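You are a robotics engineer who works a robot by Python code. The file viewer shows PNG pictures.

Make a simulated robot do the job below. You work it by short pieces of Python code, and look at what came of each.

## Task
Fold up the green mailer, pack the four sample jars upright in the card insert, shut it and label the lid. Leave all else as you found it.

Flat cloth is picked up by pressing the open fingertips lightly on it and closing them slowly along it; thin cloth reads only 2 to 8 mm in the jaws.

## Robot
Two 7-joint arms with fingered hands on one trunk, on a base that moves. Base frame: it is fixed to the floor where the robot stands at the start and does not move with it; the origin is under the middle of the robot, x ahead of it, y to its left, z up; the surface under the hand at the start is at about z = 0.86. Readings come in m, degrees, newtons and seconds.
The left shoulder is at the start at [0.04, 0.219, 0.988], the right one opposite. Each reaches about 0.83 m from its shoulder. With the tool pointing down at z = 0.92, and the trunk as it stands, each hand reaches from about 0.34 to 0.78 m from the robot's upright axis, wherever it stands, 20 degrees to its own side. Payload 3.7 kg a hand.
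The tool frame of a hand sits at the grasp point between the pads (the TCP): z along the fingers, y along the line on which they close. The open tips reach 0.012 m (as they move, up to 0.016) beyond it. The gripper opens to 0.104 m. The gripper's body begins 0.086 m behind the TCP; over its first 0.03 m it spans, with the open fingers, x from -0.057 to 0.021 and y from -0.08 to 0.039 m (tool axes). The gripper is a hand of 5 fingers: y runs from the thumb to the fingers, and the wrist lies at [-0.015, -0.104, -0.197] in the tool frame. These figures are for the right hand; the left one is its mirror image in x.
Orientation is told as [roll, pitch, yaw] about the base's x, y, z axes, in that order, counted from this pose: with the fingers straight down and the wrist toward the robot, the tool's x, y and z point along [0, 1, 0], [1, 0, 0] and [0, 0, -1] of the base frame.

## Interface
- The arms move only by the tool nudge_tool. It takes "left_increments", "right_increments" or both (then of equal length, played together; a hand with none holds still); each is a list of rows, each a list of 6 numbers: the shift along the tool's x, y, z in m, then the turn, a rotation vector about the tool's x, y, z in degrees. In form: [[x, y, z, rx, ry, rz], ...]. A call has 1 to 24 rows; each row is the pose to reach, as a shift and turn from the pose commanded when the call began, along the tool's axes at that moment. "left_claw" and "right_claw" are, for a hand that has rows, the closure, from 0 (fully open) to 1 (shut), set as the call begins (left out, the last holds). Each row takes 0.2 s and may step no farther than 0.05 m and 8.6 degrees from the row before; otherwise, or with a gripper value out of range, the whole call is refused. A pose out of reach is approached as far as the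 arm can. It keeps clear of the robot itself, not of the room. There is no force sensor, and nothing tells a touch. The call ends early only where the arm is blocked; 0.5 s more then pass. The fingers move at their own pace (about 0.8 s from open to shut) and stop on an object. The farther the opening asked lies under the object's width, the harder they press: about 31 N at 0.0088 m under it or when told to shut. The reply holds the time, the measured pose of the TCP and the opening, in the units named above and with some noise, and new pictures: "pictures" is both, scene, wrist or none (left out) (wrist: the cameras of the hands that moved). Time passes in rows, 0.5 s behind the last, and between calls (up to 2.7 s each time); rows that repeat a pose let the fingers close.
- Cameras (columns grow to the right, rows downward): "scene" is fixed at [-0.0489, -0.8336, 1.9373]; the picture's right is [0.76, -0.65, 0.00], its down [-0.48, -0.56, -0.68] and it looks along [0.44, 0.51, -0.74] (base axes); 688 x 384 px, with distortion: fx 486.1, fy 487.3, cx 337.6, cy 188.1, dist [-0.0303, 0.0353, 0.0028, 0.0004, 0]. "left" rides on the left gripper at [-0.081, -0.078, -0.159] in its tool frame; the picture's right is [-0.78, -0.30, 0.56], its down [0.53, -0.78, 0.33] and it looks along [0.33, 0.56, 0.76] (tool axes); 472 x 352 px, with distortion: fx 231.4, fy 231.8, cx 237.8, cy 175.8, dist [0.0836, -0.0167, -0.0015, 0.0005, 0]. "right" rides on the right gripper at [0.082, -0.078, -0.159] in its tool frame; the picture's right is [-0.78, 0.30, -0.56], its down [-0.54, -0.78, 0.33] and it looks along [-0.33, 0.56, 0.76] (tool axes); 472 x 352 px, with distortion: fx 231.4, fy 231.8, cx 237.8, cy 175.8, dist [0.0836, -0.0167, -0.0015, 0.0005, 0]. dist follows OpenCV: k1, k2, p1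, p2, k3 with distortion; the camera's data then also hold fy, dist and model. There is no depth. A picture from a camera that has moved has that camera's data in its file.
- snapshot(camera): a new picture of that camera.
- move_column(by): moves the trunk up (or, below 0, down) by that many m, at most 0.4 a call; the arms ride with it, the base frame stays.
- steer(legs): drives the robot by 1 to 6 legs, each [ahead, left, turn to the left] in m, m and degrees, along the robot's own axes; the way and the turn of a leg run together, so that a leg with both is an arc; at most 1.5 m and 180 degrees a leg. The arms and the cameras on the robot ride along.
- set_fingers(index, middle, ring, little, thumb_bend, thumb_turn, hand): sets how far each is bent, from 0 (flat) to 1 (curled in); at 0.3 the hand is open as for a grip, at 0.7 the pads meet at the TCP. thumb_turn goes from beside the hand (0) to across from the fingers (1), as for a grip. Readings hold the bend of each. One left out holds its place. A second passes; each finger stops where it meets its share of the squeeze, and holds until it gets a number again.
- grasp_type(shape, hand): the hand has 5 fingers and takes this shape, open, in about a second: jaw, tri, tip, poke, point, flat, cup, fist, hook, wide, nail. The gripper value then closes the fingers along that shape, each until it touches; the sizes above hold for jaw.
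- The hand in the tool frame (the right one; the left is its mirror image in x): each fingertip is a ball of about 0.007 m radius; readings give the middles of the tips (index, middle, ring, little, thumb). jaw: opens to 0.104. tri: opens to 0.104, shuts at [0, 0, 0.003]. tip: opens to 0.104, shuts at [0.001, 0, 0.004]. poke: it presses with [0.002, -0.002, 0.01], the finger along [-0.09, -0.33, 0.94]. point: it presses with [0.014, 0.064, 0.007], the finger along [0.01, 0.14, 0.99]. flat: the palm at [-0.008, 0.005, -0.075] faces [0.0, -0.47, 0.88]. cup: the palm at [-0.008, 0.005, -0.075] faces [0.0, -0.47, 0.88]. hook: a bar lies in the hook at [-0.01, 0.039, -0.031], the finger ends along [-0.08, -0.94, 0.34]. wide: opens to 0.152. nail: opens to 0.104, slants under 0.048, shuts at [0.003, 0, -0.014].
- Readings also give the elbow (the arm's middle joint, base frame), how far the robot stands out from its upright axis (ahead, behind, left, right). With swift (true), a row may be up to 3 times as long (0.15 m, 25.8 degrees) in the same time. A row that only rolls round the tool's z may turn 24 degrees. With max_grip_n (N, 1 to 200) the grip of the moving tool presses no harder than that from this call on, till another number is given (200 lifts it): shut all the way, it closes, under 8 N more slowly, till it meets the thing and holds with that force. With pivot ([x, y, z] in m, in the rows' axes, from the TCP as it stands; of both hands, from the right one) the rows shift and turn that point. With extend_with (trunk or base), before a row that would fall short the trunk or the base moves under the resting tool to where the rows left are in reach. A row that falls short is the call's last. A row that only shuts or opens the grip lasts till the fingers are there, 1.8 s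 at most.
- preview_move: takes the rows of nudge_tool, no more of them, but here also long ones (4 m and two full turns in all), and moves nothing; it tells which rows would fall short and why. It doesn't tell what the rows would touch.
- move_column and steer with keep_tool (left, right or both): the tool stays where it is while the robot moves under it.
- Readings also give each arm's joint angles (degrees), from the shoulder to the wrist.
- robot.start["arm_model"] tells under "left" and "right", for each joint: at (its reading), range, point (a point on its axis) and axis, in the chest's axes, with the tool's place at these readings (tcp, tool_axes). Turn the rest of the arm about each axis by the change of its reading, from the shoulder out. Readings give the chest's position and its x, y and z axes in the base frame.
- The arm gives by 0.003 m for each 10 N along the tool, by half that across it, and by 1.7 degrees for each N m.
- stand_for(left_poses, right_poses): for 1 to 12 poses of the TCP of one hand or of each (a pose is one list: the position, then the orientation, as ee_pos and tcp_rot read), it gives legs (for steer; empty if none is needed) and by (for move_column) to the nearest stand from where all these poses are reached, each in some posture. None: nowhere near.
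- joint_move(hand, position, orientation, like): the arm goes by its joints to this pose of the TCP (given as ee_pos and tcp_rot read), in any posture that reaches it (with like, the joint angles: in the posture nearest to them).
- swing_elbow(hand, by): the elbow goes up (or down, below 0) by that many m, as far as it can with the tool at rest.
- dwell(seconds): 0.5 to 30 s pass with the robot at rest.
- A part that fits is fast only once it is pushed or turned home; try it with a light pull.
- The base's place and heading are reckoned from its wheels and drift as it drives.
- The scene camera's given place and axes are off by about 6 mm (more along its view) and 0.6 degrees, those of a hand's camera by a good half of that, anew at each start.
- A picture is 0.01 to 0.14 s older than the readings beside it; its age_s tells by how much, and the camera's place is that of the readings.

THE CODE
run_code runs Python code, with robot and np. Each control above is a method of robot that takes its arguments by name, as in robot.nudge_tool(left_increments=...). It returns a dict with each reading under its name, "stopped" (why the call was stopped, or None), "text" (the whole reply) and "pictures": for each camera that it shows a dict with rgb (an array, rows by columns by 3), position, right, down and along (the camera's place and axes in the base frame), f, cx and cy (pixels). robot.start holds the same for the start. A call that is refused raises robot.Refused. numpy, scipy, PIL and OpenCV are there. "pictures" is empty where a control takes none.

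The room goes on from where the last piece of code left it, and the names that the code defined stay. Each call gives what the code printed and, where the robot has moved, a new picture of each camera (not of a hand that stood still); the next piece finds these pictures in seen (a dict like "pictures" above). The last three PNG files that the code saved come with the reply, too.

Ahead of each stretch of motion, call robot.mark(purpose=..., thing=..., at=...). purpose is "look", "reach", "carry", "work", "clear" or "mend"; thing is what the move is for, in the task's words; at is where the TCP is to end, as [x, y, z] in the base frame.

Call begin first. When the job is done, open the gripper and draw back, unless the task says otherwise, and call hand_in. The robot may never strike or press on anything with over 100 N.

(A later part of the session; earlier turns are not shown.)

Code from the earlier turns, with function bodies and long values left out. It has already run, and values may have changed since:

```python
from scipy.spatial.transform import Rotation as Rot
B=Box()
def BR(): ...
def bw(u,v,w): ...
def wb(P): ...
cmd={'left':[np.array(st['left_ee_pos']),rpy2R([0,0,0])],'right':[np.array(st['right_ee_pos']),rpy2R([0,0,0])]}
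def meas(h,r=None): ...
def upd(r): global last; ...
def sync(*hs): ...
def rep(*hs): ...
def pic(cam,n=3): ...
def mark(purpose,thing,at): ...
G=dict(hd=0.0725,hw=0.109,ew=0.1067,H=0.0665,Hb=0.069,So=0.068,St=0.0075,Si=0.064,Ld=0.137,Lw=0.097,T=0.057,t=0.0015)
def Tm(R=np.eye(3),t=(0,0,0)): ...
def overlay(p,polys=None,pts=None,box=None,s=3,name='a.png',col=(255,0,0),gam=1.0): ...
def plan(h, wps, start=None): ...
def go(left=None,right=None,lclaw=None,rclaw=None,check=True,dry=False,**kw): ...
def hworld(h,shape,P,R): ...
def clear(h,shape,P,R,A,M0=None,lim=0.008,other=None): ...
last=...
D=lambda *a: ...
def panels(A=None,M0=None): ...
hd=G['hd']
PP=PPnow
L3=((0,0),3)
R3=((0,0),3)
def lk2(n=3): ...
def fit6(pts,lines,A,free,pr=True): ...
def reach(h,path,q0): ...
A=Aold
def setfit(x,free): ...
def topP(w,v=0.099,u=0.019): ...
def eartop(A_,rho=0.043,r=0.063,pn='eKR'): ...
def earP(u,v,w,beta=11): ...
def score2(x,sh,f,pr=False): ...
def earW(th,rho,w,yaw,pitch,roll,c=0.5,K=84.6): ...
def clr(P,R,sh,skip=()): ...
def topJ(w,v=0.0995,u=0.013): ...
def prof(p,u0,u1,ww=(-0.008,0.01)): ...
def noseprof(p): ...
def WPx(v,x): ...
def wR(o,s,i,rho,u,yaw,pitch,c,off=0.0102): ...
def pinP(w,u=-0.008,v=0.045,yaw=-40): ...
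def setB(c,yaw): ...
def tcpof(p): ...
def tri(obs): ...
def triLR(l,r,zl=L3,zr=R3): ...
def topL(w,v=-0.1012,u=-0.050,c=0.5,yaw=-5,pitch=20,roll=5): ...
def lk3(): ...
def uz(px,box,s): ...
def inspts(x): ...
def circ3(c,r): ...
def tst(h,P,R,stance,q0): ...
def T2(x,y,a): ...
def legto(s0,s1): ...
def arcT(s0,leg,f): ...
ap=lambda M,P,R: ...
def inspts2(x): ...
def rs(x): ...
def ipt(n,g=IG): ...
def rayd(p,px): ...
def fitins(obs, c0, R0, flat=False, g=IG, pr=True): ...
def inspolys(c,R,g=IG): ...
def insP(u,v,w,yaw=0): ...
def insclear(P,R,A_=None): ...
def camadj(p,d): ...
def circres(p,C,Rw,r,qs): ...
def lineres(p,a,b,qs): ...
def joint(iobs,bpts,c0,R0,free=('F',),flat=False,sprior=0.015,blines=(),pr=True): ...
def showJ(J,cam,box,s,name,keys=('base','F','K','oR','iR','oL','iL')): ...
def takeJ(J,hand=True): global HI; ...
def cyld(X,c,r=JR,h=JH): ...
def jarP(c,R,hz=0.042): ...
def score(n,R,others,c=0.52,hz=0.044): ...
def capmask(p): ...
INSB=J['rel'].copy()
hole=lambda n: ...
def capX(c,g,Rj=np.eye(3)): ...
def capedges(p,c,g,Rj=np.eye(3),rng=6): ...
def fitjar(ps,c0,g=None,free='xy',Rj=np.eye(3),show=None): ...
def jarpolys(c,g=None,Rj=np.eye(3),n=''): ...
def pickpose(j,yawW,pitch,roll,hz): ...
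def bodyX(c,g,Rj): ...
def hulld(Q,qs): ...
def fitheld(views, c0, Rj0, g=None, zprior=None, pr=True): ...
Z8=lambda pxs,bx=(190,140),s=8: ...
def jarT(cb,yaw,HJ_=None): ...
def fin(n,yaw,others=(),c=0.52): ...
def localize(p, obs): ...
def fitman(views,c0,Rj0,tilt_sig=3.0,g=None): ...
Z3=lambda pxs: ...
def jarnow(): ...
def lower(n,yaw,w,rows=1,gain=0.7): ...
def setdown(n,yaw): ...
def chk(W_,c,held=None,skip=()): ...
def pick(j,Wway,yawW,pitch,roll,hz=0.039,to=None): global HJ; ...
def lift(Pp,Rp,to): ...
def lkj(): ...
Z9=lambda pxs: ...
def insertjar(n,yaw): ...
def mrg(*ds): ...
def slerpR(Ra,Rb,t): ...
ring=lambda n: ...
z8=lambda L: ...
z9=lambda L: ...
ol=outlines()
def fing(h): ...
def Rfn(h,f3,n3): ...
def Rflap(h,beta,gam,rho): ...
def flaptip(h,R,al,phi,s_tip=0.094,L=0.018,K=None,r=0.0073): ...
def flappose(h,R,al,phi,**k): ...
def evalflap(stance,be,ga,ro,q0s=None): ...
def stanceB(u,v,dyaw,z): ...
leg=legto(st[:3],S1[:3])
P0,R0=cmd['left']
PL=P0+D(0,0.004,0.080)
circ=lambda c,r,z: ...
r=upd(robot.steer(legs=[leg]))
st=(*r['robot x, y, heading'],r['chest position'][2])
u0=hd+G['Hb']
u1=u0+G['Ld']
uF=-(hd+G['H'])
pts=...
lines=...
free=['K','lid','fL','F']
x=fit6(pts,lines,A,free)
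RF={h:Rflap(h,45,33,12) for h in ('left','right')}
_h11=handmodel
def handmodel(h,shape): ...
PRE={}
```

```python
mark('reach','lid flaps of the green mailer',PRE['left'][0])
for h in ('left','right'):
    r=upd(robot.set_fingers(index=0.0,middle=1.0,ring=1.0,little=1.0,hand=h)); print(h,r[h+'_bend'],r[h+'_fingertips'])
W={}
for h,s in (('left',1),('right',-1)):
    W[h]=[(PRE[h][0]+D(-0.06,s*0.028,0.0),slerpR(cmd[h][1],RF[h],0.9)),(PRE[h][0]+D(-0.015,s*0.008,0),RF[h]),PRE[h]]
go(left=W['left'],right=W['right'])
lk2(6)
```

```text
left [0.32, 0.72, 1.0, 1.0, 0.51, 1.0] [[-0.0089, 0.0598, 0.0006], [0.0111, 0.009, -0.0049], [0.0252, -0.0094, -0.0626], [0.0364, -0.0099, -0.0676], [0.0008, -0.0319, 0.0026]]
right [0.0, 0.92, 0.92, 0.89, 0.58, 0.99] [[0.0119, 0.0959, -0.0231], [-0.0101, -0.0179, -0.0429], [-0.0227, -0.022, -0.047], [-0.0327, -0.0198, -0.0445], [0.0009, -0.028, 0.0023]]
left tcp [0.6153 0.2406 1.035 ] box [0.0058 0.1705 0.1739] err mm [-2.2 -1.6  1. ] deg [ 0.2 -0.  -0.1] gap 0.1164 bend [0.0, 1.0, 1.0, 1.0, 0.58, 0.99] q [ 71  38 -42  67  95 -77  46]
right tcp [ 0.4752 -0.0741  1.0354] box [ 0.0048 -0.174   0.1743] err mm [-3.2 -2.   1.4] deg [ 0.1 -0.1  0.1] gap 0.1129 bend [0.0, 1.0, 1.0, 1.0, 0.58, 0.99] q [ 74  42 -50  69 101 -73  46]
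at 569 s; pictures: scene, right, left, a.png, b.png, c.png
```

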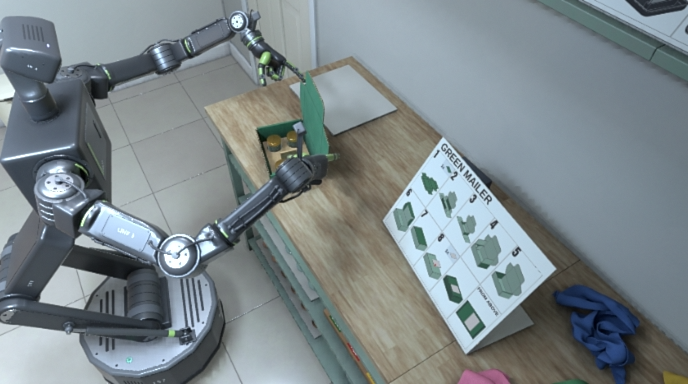

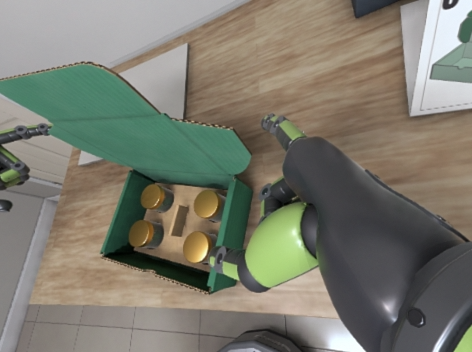

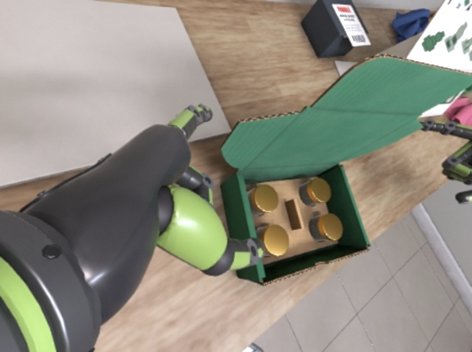

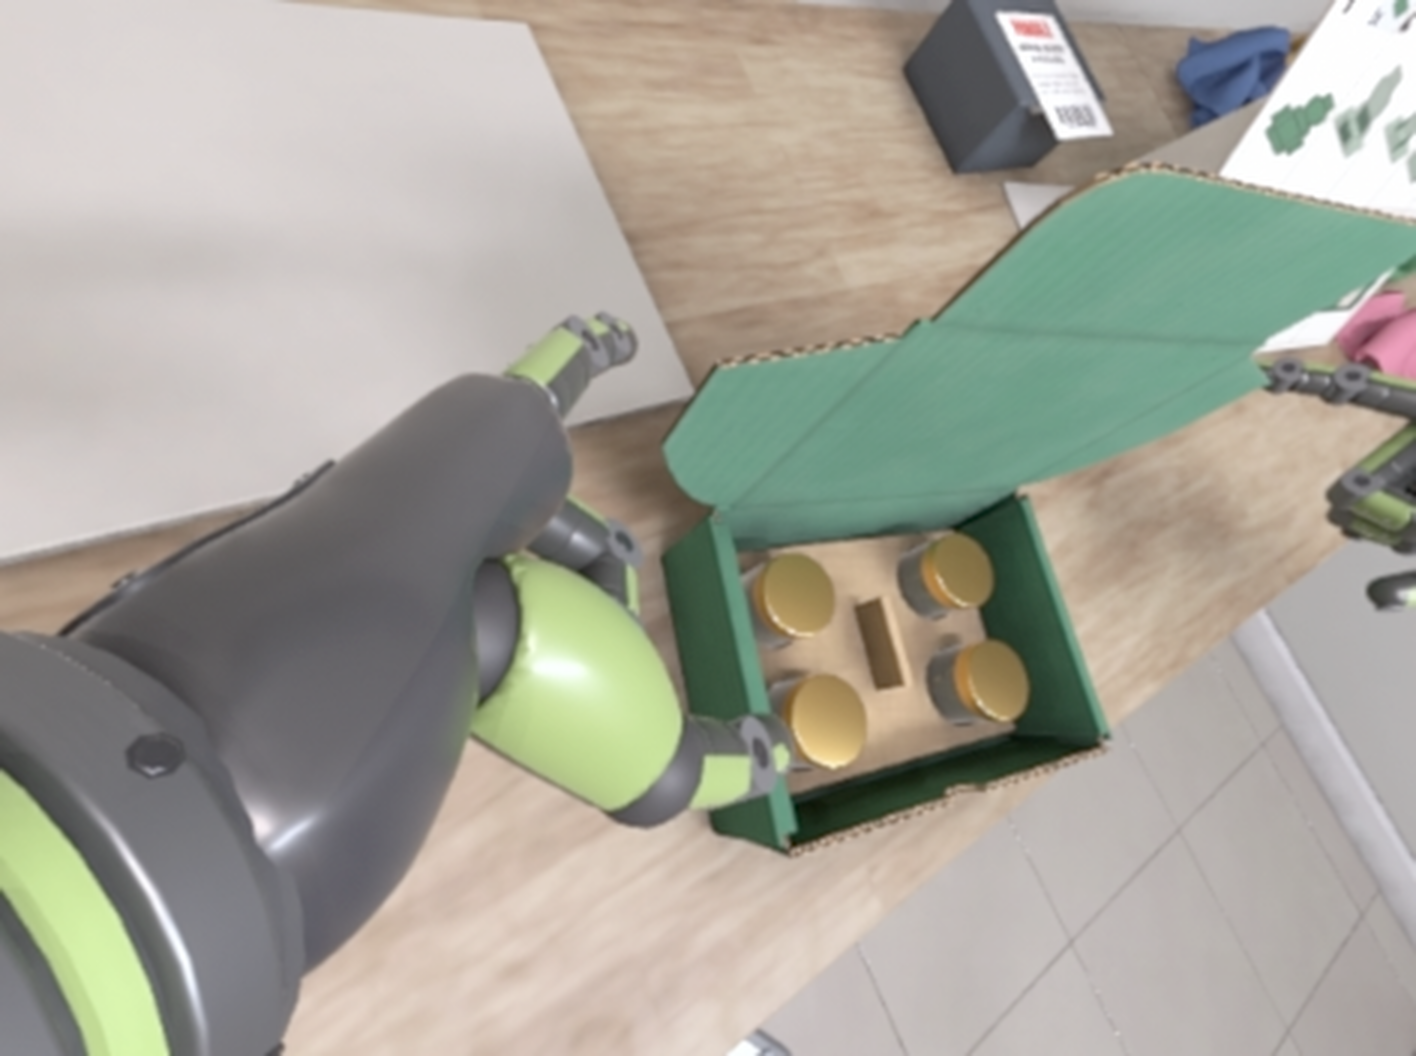

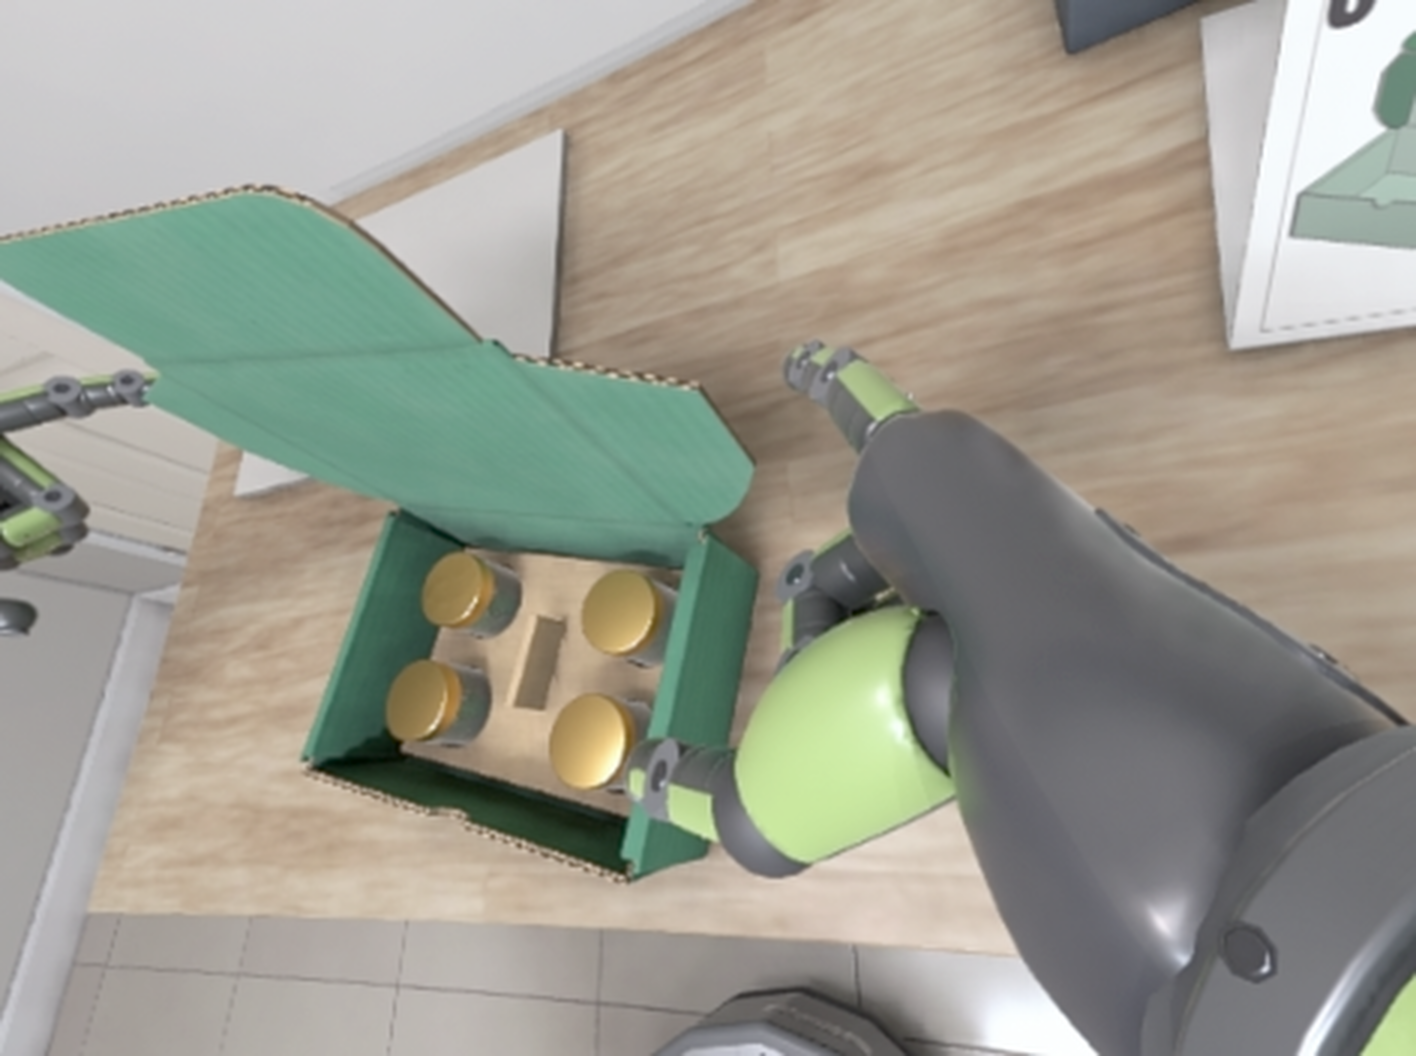

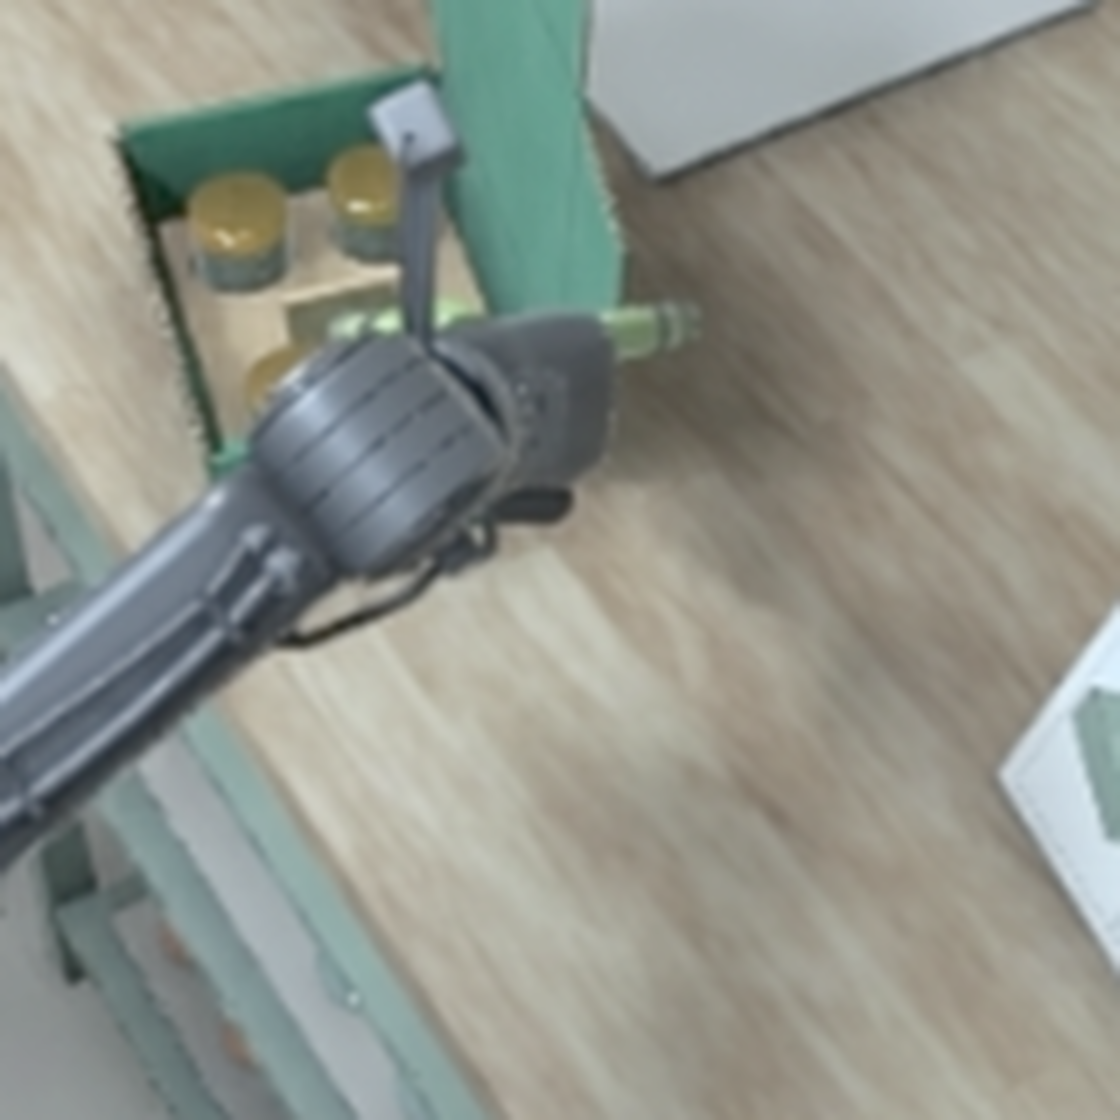

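```python
LABV=[PP['left']]
pts=[('left','lid',u1,0.0965,-0.0015,(917,321),L3),('left','fL',u0+0.1125,0.156,-0.0015,(718,365),L3),('left','fL',u0+0.059,0.156,-0.0015,(664,445),L3),('left','lid',u1,-0.0965,0,(1256,354),L3),('left','fR',u0+0.1125,-0.156,0,(1266,382),L3),
('left','F',uF,0.1037,-0.0015,(792,853),L3),('left','F',uF,-0.1037,-0.0015,(1106,740),L3),('left','base',0.0715,0.1092,-0.003,(662,555),L3),
('right','lid',u1,-0.0965,-0.0015,(495,341),R3),('right','fR',u0+0.1125,-0.156,-0.0015,(699,386),R3),('right','fR',u0+0.059,-0.156,-0.0015,(755,465),R3),('right','lid',u1,0.0965,0,(143,360),R3),('right','fL',u0+0.1125,0.156,0,(145,400),R3),
('right','F',uF,0.1037,-0.0015,(307,768),R3),('right','F',uF,-0.1037,-0.0015,(628,880),R3),('right','base',0.0715,-0.1092,-0.003,(757,568),R3)]
lines=[('left','lid',(u0,-0.1,0),(u0,0.1,0),[(780,503),(900,494),(990,488)],L3),('right','lid',(u0,-0.1,0),(u0,0.1,0),[(450,507),(560,515),(660,522)],R3)]
free=['K','lid','fL','fR','F']; x=fit6(pts,lines,A,free)
print(last['left_fingertips'],last['right_fingertips'])
def tipw(h,i=0): P,R=meas(h); return P+R@np.array(last[h+'_fingertips'][i])
print(wb(tipw('left')),wb(tipw('right')))
```

```text
d(uvw) [1.2 2.  1.2] rot [0.28 0.36 0.47] {'K': np.float64(86.0), 'lid': np.float64(-0.5), 'fL': np.float64(-0.5), 'fR': np.float64(0.4), 'F': np.float64(82.8)} [0.5 0.6 2.4 3.6 1.8 0.1 2.4 2.3 1.5 0.4 0.9 2.4 2.1 0.4 2.9 1.1] [ 0.2  0.3  0.  -0.1 -0.3 -0.4]
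[[-0.0111, 0.096, -0.0238], [0.0087, -0.0069, -0.0568], [0.0252, -0.0094, -0.0626], [0.0364, -0.0099, -0.0676], [0.0008, -0.0319, 0.0026]] [[0.0127, 0.0965, -0.0242], [-0.0101, -0.0075, -0.0578], [-0.0252, -0.0086, -0.0628], [-0.0356, -0.0103, -0.0664], [0.0009, -0.028, 0.0023]]
[0.10403391 0.17906115 0.16042395] [ 0.10400032 -0.18203599  0.1622033 ]
at 569 s; pictures: none, as the robot has not moved
```

```python
setfit(x,free)
_f0=fing
def fing(h):
    t,f,n=_f0(h); return np.array([-0.0115 if h=='left' else 0.0122,0.0963,-0.024]),f,n
insb=np.array([bw(INSB[0]+a*0.0633,INSB[1]+b*0.0928,0.0166+0.0012) for a,b in ((1,1),(1,-1),(-1,-1),(-1,1))])
flo=np.array([bw(a*0.0693,b*0.0998,0.0012) for a,b in ((1,1),(1,-1),(-1,-1),(-1,1))])
overlay(PP['left'],{'i':insb,'f':flo},box=(225,150,385,300),s=7,name='a.png',gam=0.55)
overlay(PP['right'],{'i':insb,'f':flo},box=(90,155,250,305),s=7,name='b.png',gam=0.55)
```

```text
B [0.5431 0.0883 0.8611] -23.4
at 569 s; pictures: a.png, b.png
```

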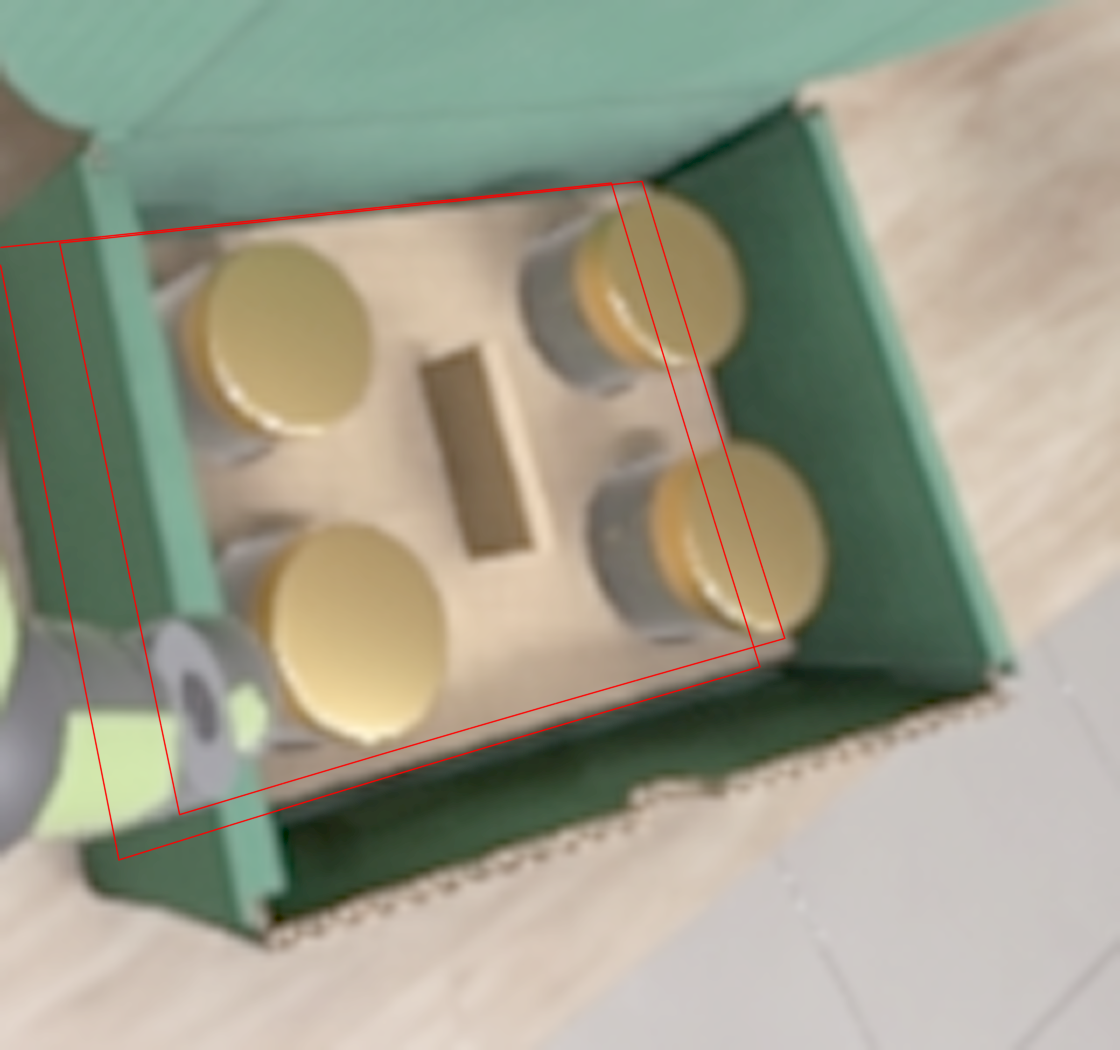

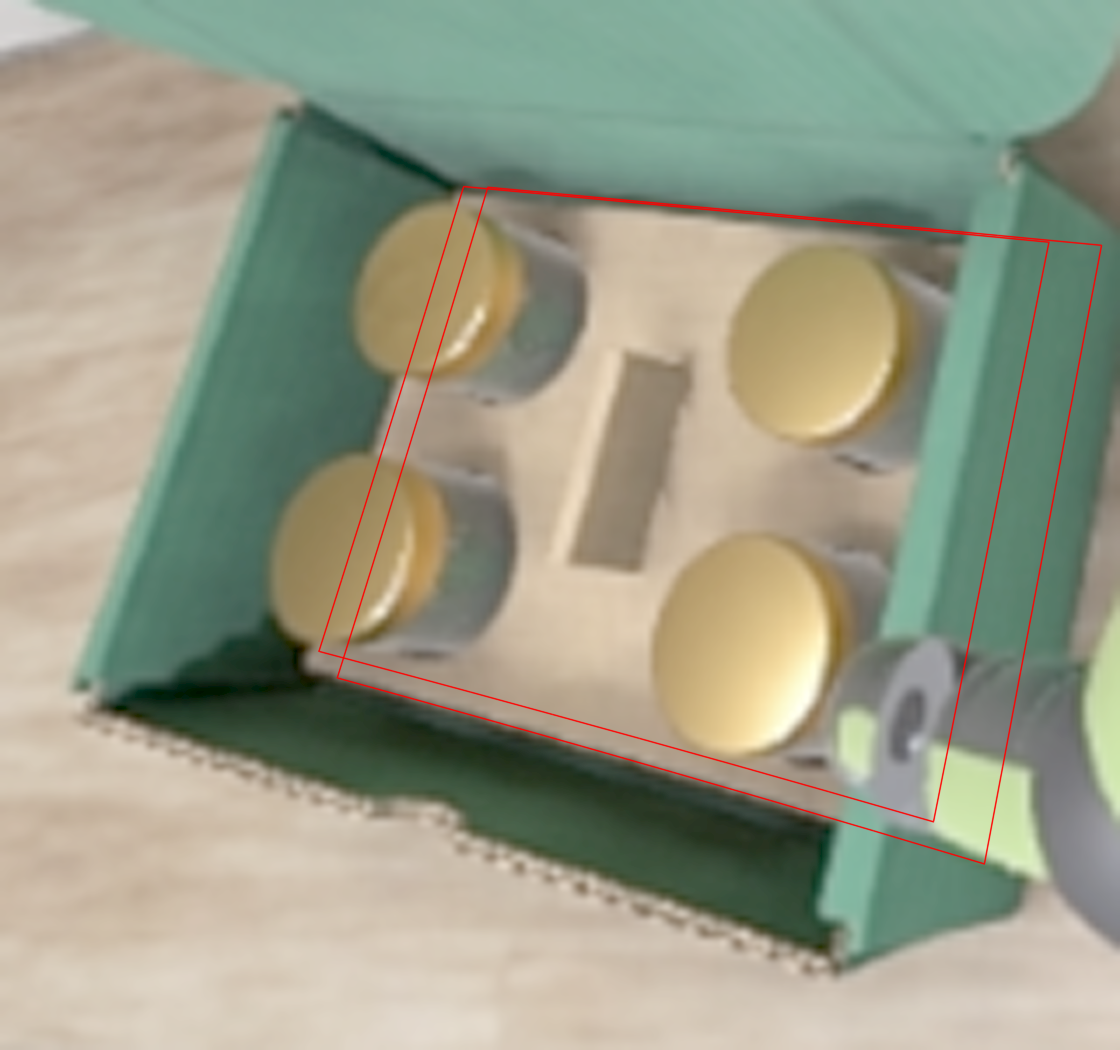

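```python
B.c=B.c-D(0.0025,0,0); A.update(K=83.9,lid=1.6,F=84.9)
RF={h:Rflap(h,45,33,12) for h in ('left','right')}
def flaprows(seq,**k): return {h:[(*flappose(h,RF[h],al,ph,**k),1) for al,ph in seq] for h in ('left','right')}
W=flaprows([(0,94.5),(8,94),(17,93.5),(26,93),(35,92),(45,90)])
for h,s in (('left',1),('right',-1)): W[h]=[(W[h][0][0]+D(0.001,s*0.008,0),RF[h],1)]+W[h]
mark('work','lid flaps of the green mailer',flappose('left',RF['left'],97,37)[0])
go(left=W['left'],right=W['right'],max_grip_n=200)
def tipsrep():
    for h in ('left','right'): print(h,'tip',np.round(wb(tipw(h)),4),'tool',last[h+'_fingertips'][0],'defl mm',round(float((np.array(last[h+'_fingertips'][0])-fing(h)[0])@fing(h)[2])*1000,1))
tipsrep(); lk2(5)
```

```text
left tcp [0.5474 0.2188 1.0352] box [-0.0452  0.1215  0.1741] err mm [-1.6 -1.8  0. ] deg [ 0.1 -0.1  0.2] gap 0.1161 bend [0.0, 1.0, 1.0, 1.0, 0.58, 0.99] q [ 66  42 -44  88  92 -72  62]
right tcp [ 0.4505 -0.0061  1.0372] box [-0.045  -0.1234  0.1761] err mm [-1.2  0.4  2.6] deg [-0.  -0.3 -0.1] gap 0.114 bend [0.0, 1.0, 1.0, 1.0, 0.58, 0.99] q [ 71  46 -51  88  98 -67  60]
left tip [0.0541 0.1295 0.1627] tool [-0.0136, 0.0964, -0.0241] defl mm -0.1
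right tip [ 0.0548 -0.1351  0.1641] tool [0.0107, 0.097, -0.027] defl mm -2.8
at 571 s; pictures: scene, right, left, a.png, b.png, c.png
```

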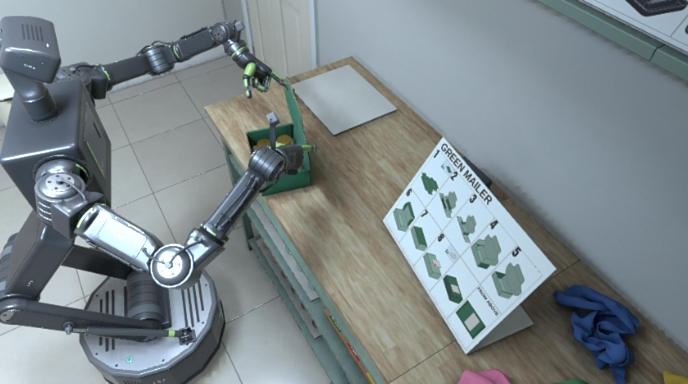

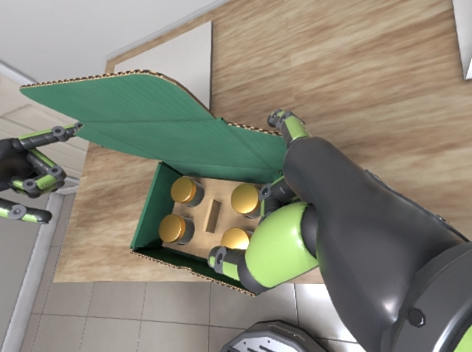

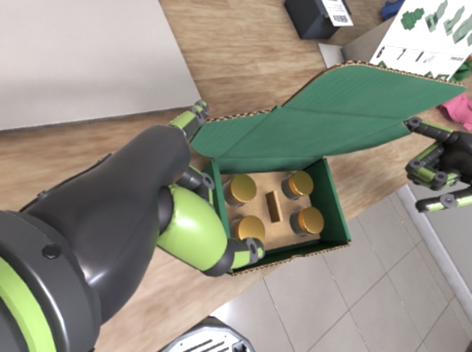

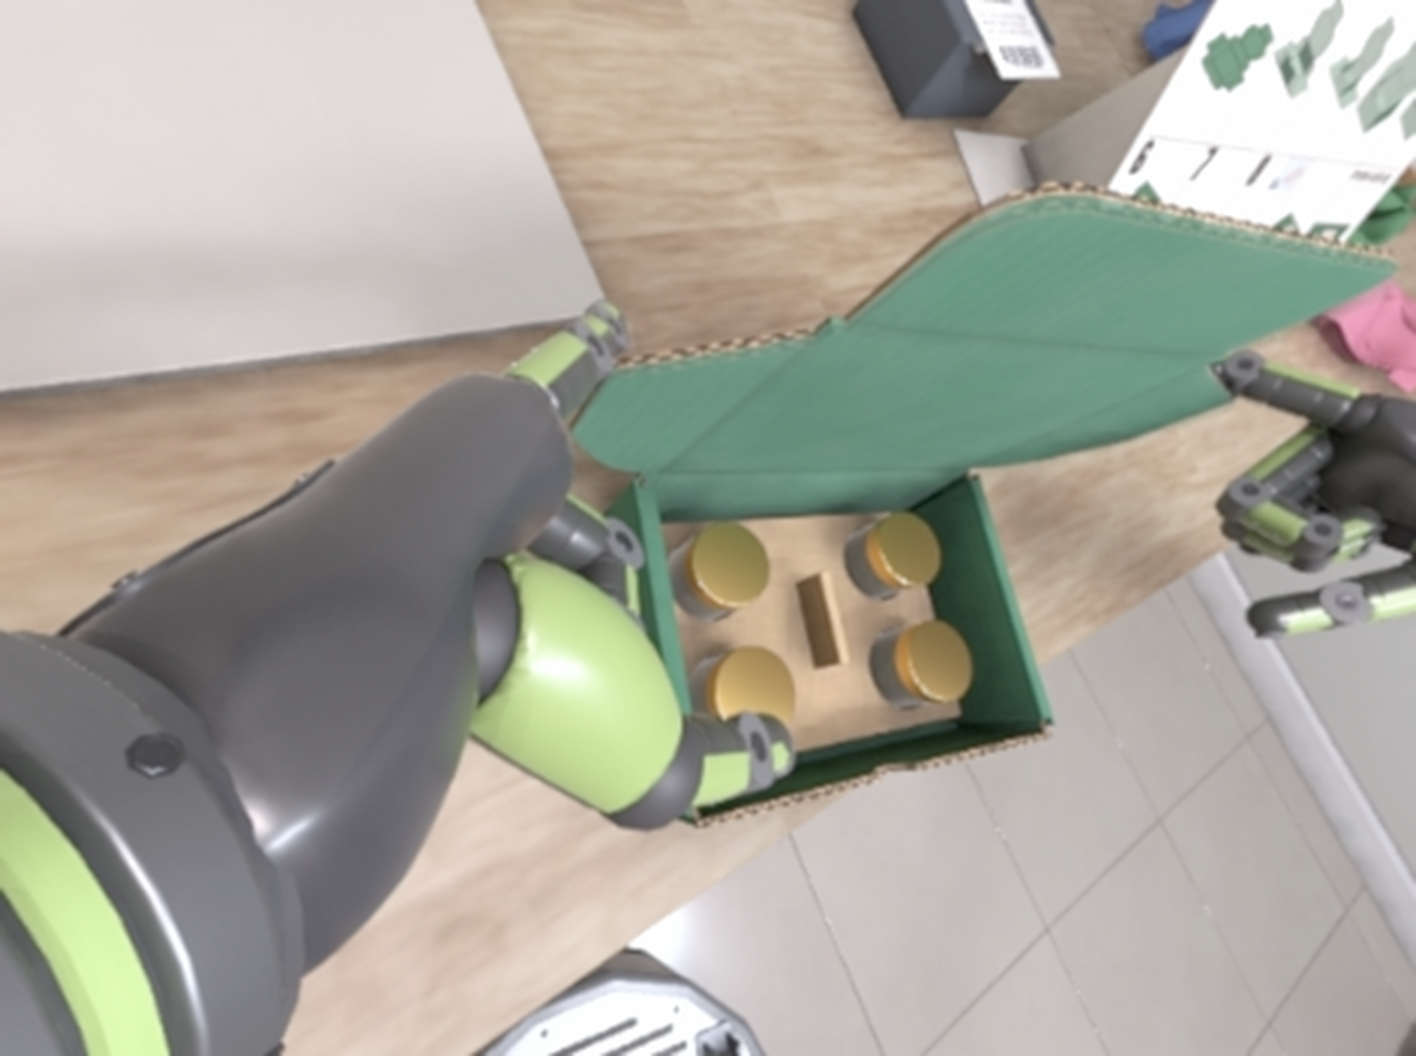

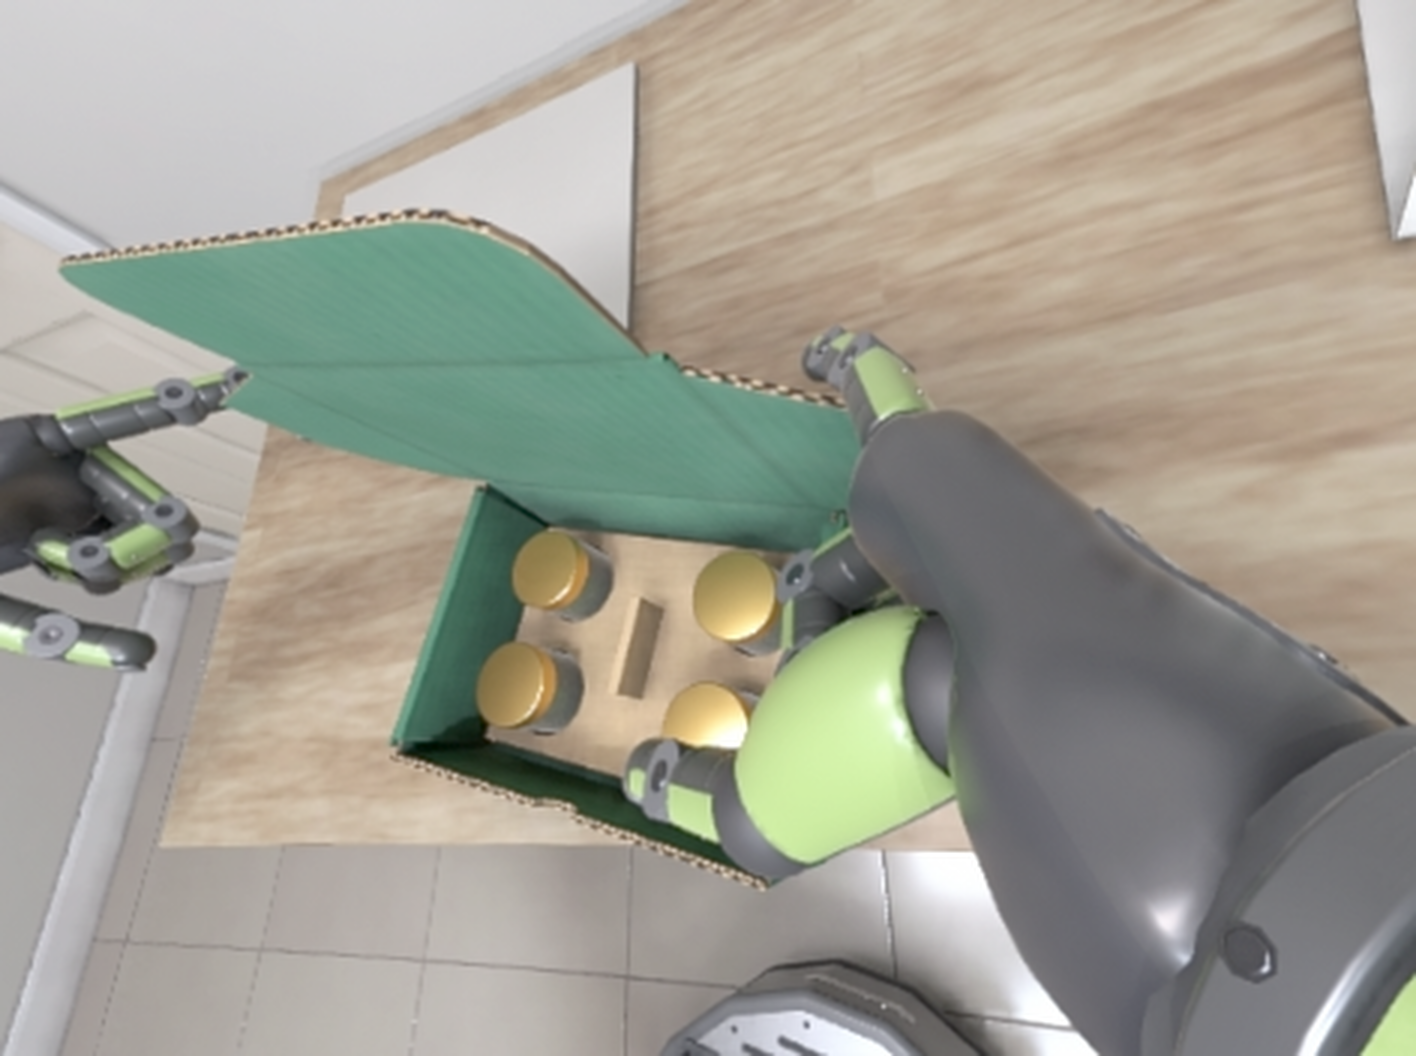

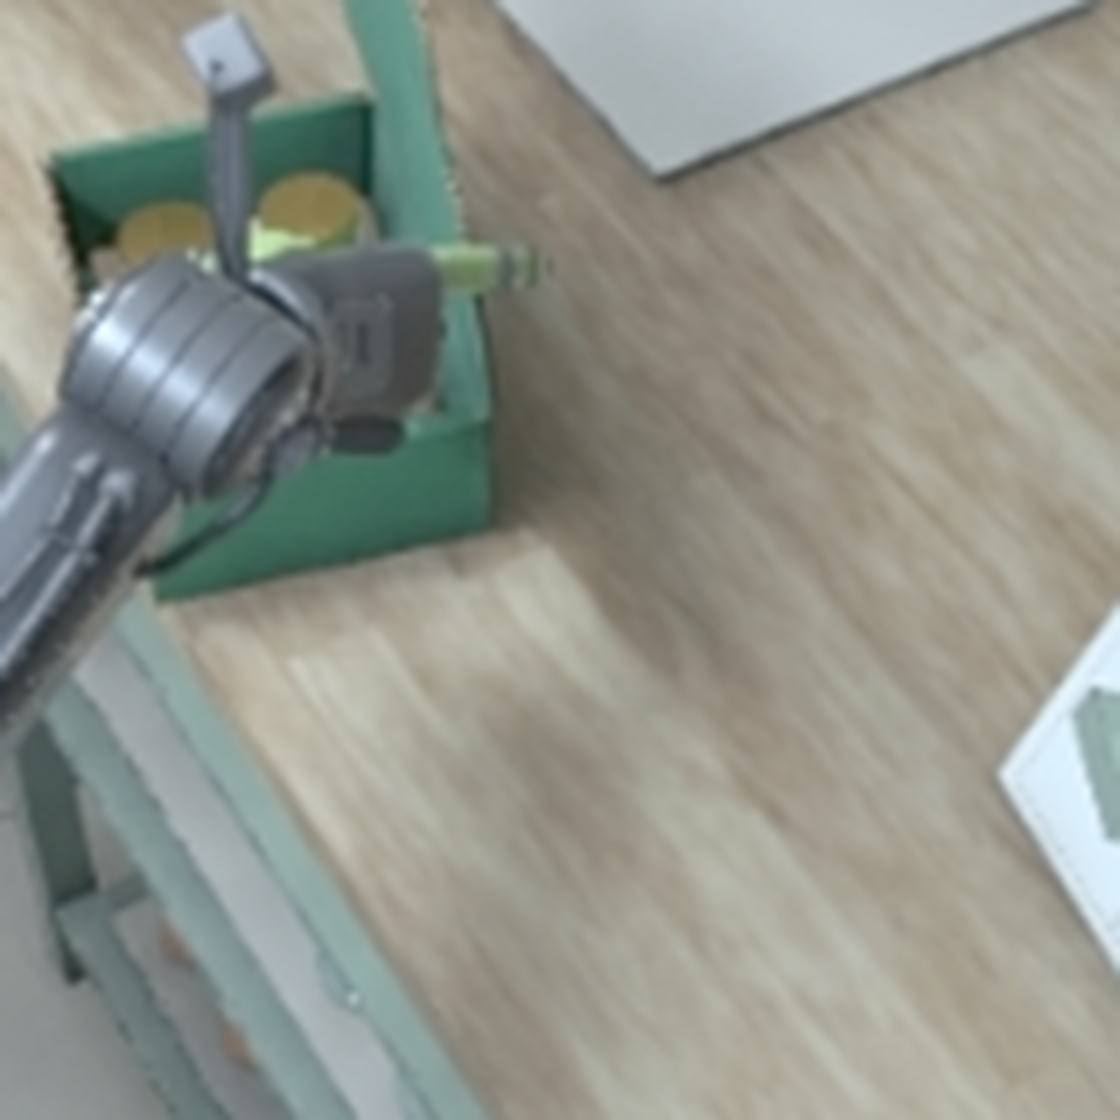

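```python
LABV.append(PP['left'])
B.c=B.c+D(-0.03,0,0)
pts=[('left','lid',u1,0.0965,-0.0015,(833,318),L3),('left','fL',u0+0.1125,0.156,-0.0015,(612,367),L3),('left','fL',u0+0.059,0.156,-0.0015,(574,428),L3),('left','lid',u1,-0.0965,0,(1215,362),L3),('left','fR',u0+0.1125,-0.156,0,(1232,392),L3),
('left','F',uF,0.1037,-0.0015,(698,822),L3),('left','F',uF,-0.1037,-0.0015,(1050,730),L3),('left','lid',u0,0.0965,0,(660,470),L3),('left','lid',u0,-0.0965,0,(968,470),L3),
('right','lid',u1,-0.0965,-0.0015,(665,355),R3),('right','lid',u1,0.0965,0,(243,368),R3),('right','fL',u0+0.1125,0.156,0,(228,402),R3),
('right','F',uF,0.1037,-0.0015,(394,756),R3),('right','F',uF,-0.1037,-0.0015,(768,884),R3),('right','lid',u0,0.0965,0,(492,483),R3)]
lines=[('right','fR',(u0+0.1325,-0.0965,-0.0015),(u0+0.1125,-0.156,-0.0015),[(685,371),(760,386),(840,402)],R3),('left','fL',(u0+0.1325,0.0965,-0.0015),(u0+0.1125,0.156,-0.0015),[(810,333),(720,349),(630,363)],L3),('right','lid',(u0,-0.1,0),(u0,0.1,0),[(600,490),(720,498),(800,504)],R3)]
free=['K','lid','fL','fR','F']; x=fit6(pts,lines,A,free)
A2={**A,**dict(zip(free,x[6:]))}; M0=Tm(BR()@Rot.from_euler('z',x[5],degrees=True).as_matrix(),B.c+D(*x[:3]))
pn={k:v for k,v in panels(A2,M0).items() if k in('lid','fL','fR','tuck','K','F','sL','sR','base')}
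overlay(PP['left'],pn,box=(160,40,472,290),s=4,name='a.png',gam=0.8); overlay(PP['right'],pn,box=(0,50,330,310),s=4,name='b.png',gam=0.8)
print(np.round(pn['base'],3), [round(0.398+0.172*p[1],3) for p in pn['base']])
```

```text
d(uvw) [ -0.8 -12.1   3.2] rot [ 0.24  1.29 -1.35] {'K': np.float64(89.0), 'lid': np.float64(6.4), 'fL': np.float64(5.5), 'fR': np.float64(2.8), 'F': np.float64(80.9)} [0.9 0.8 3.2 1.9 2.  1.1 0.6 0.9 3.  3.7 0.5 3.4 0.5 0.1 2.2] [-0.   0.4  1.  -0.5 -0.7 -0.4 -0.1  0.4  0.5]
[[ 0.398  0.022  0.864]
 [ 0.488  0.218  0.864]
 [ 0.617  0.159  0.864]
 [ 0.527 -0.037  0.864]] [np.float64(0.402), np.float64(0.435), np.float64(0.425), np.float64(0.392)]
at 571 s; pictures: a.png, b.png
```

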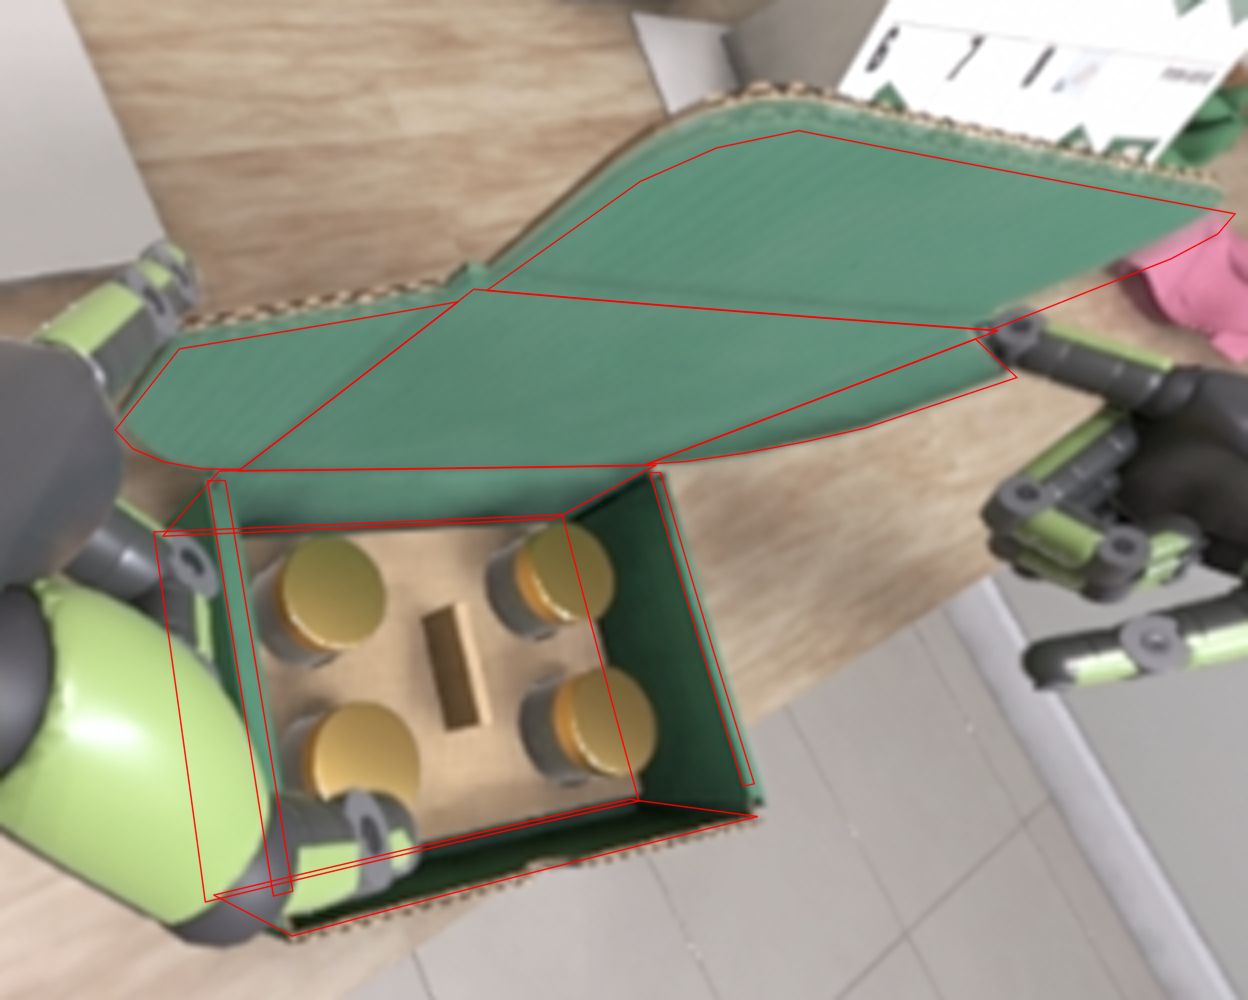

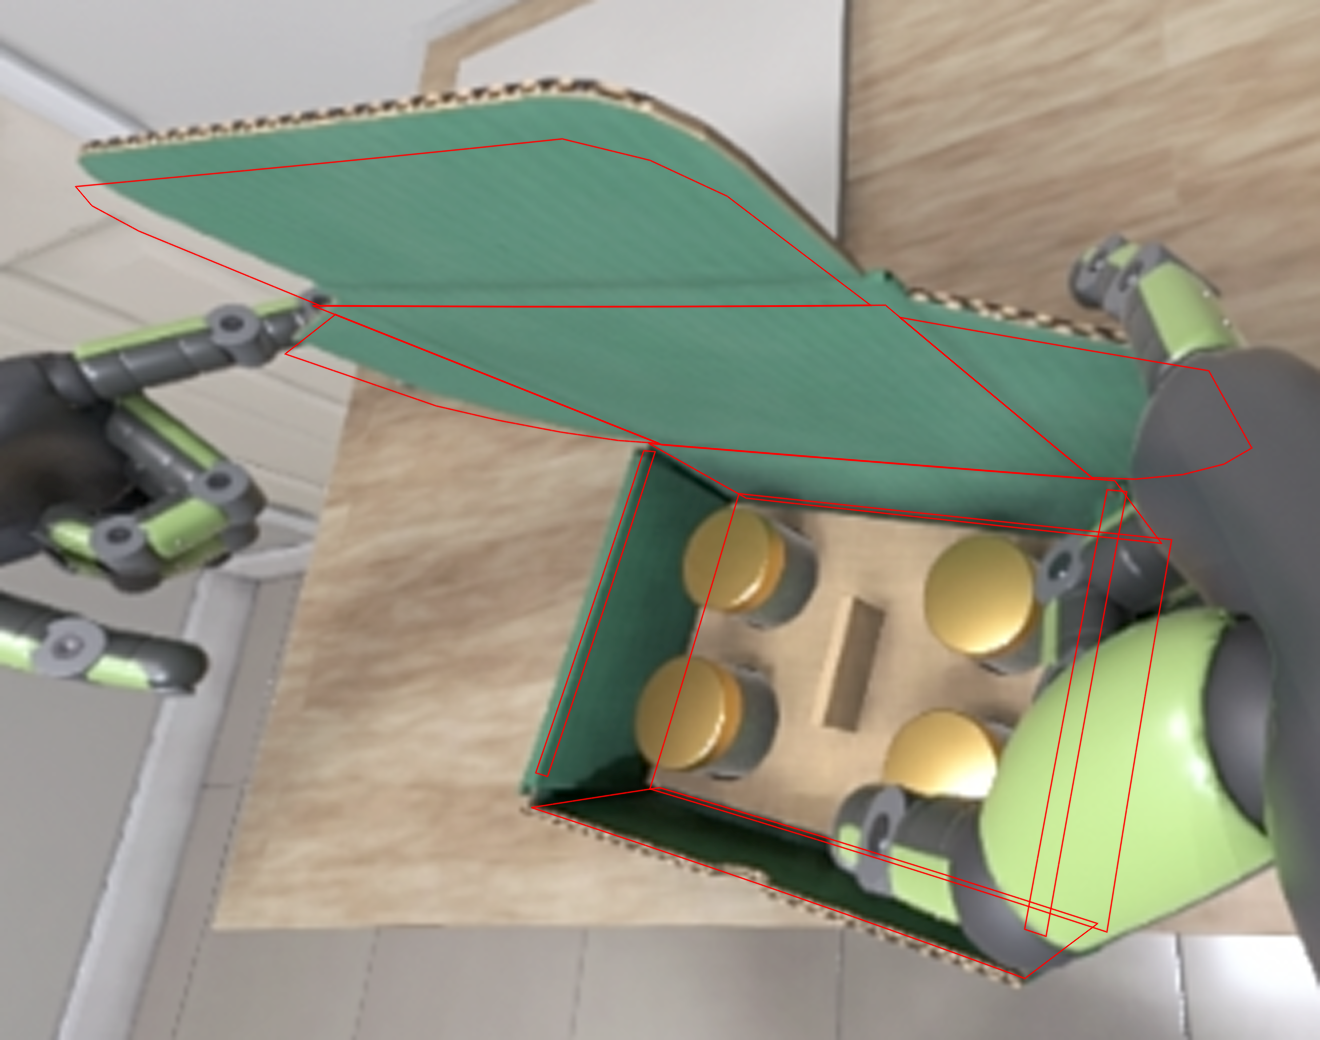

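```python
B.c=B.c+D(x[0]-0.0015,x[1],0); B.yaw+=x[5]; A.update(K=85,lid=2,fL=1,fR=1,F=84)
RF={h:Rflap(h,76,30,8) for h in ('left','right')}
for al,ph in [(0,93),(20,92),(45,90),(70,86),(97,82),(97,65),(97,50),(97,37),(97,33)]:
    A2={**A,'fL':al,'fR':al,'lid':180-ph-A['K']}
    PLh=flappose('left',RF['left'],al,ph,L=0.014,s_tip=0.092); PRh=flappose('right',RF['right'],al,ph,L=0.014,s_tip=0.092)
    print(al,ph,np.round(wb(flaptip('left',RF['left'],al,ph,L=0.014,s_tip=0.092)),3),clear('left','idx',*PLh,A2,lim=0.025,other=hworld('right','idx',*PRh))[:6],tst('left',*PLh,st,last['left_joint angles']),tst('right',*PRh,st,last['right_joint angles']))
W={}
for h,s in (('left',1),('right',-1)):
    t0=tipw(h); t1=flaptip(h,RF[h],0,93,L=0.014,s_tip=0.092)+D(0,s*0.012,0); R0=cmd[h][1]; Rm_=slerpR(R0,RF[h],0.45)
    tm=np.array([t0[0],t0[1],t1[2]]); tmb=wb(tm); tmb[1]=s*0.166; tmb[0]+=0.006
    W[h]=[(bw(*tmb)-Rm_@fing(h)[0],Rm_,2),(t1-RF[h]@fing(h)[0],RF[h],3)]
    pl=plan(h,W[h]); print(h,np.round(wb(t0),3),np.round(wb(t1),3),[ (clear(h,'idx',P_,R_,A,lim=0.05) or [('-',)])[0] for P_,R_ in pl]); print(reach(h,pl,last[h+'_joint angles']))
```

```text
0 93 [0.097 0.161 0.158] [(1, 'index5', 'fL')] 41(e102) 38(e105)
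20 92 [0.075 0.158 0.159] [(1, 'index5', 'fL')] 35(e108) 32(e111)
45 90 [0.05  0.144 0.159] [(1, 'index5', 'fL')] 29(e114) 26(e117)
70 86 [0.03  0.122 0.156] [(0, 'index6', 'fL')] 25(e118) 22(e121)
97 82 [0.018 0.1   0.152] [(-1, 'index7', 'fL')] 23(e120) 20(e123)
97 65 [-0.004  0.1    0.131] [(-1, 'index7', 'fL')] 18(e125) 15(e128)
97 50 [-0.018  0.1    0.108] [(-1, 'index7', 'fL')] 15(e128) 12(e131)
97 37 [-0.025  0.1    0.085] [(-1, 'index7', 'fL'), (9, 'index7', 'iL'), (9, 'index7', 'sL'), (11, 'index7', 'oL'), (15, 'index7', 'eFL')] 14(e129) 11(e132)
97 33 [-0.026  0.1    0.078] [(-1, 'index7', 'fL'), (2, 'index7', 'iL'), (2, 'index7', 'sL'), (5, 'index7', 'oL'), (8, 'index7', 'eFL')] 14(e129) 11(e132)
left [0.083 0.144 0.163] [0.097 0.173 0.158] [(-4, 'index6', 'fL'), (5, 'index6', 'fL'), (8, 'index6', 'fL'), (10, 'index6', 'fL'), (12, 'index6', 'fL')]
('49 48 45 43 41', array([ 64,  42, -48, 103,  58, -64, 110]))
right [ 0.09  -0.121  0.164] [ 0.097 -0.173  0.158] [(-7, 'index5', 'fR'), (7, 'index6', 'fR'), (10, 'index6', 'fR'), (11, 'index6', 'fR'), (12, 'index6', 'fR')]
('51 48 44 40 38', array([ 63,  47, -47, 106,  58, -64, 112]))
at 571 s; pictures: none, as the robot has not moved
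```

```python
mark('mend','lid flaps of the green mailer',W['left'][-1][0])
go(left=W['left'],right=W['right'])
tipsrep(); lk2(5)
```

```text
left tcp [0.5688 0.1848 1.0333] box [0.0176 0.1114 0.1722] err mm [-1.3 -1.7 -0.4] deg [ 0.2 -0.1  0. ] gap 0.1167 bend [0.0, 1.0, 1.0, 1.0, 0.54, 0.99] q [ 63  42 -48 105  57 -64 111]
right tcp [ 0.4738 -0.0204  1.0343] box [ 0.0171 -0.1148  0.1732] err mm [-1.4 -1.5  1.2] deg [ 0.  -0.1 -0.1] gap 0.1128 bend [0.0, 1.0, 1.0, 1.0, 0.58, 0.99] q [ 69  51 -56 108  60 -58 116]
left tip [0.097  0.1716 0.1591] tool [-0.0129, 0.0967, -0.0242] defl mm -0.4
right tip [ 0.0945 -0.1753  0.1584] tool [0.0107, 0.0958, -0.0243] defl mm 0.1
at 572 s; pictures: scene, right, left, a.png, b.png, c.png
```

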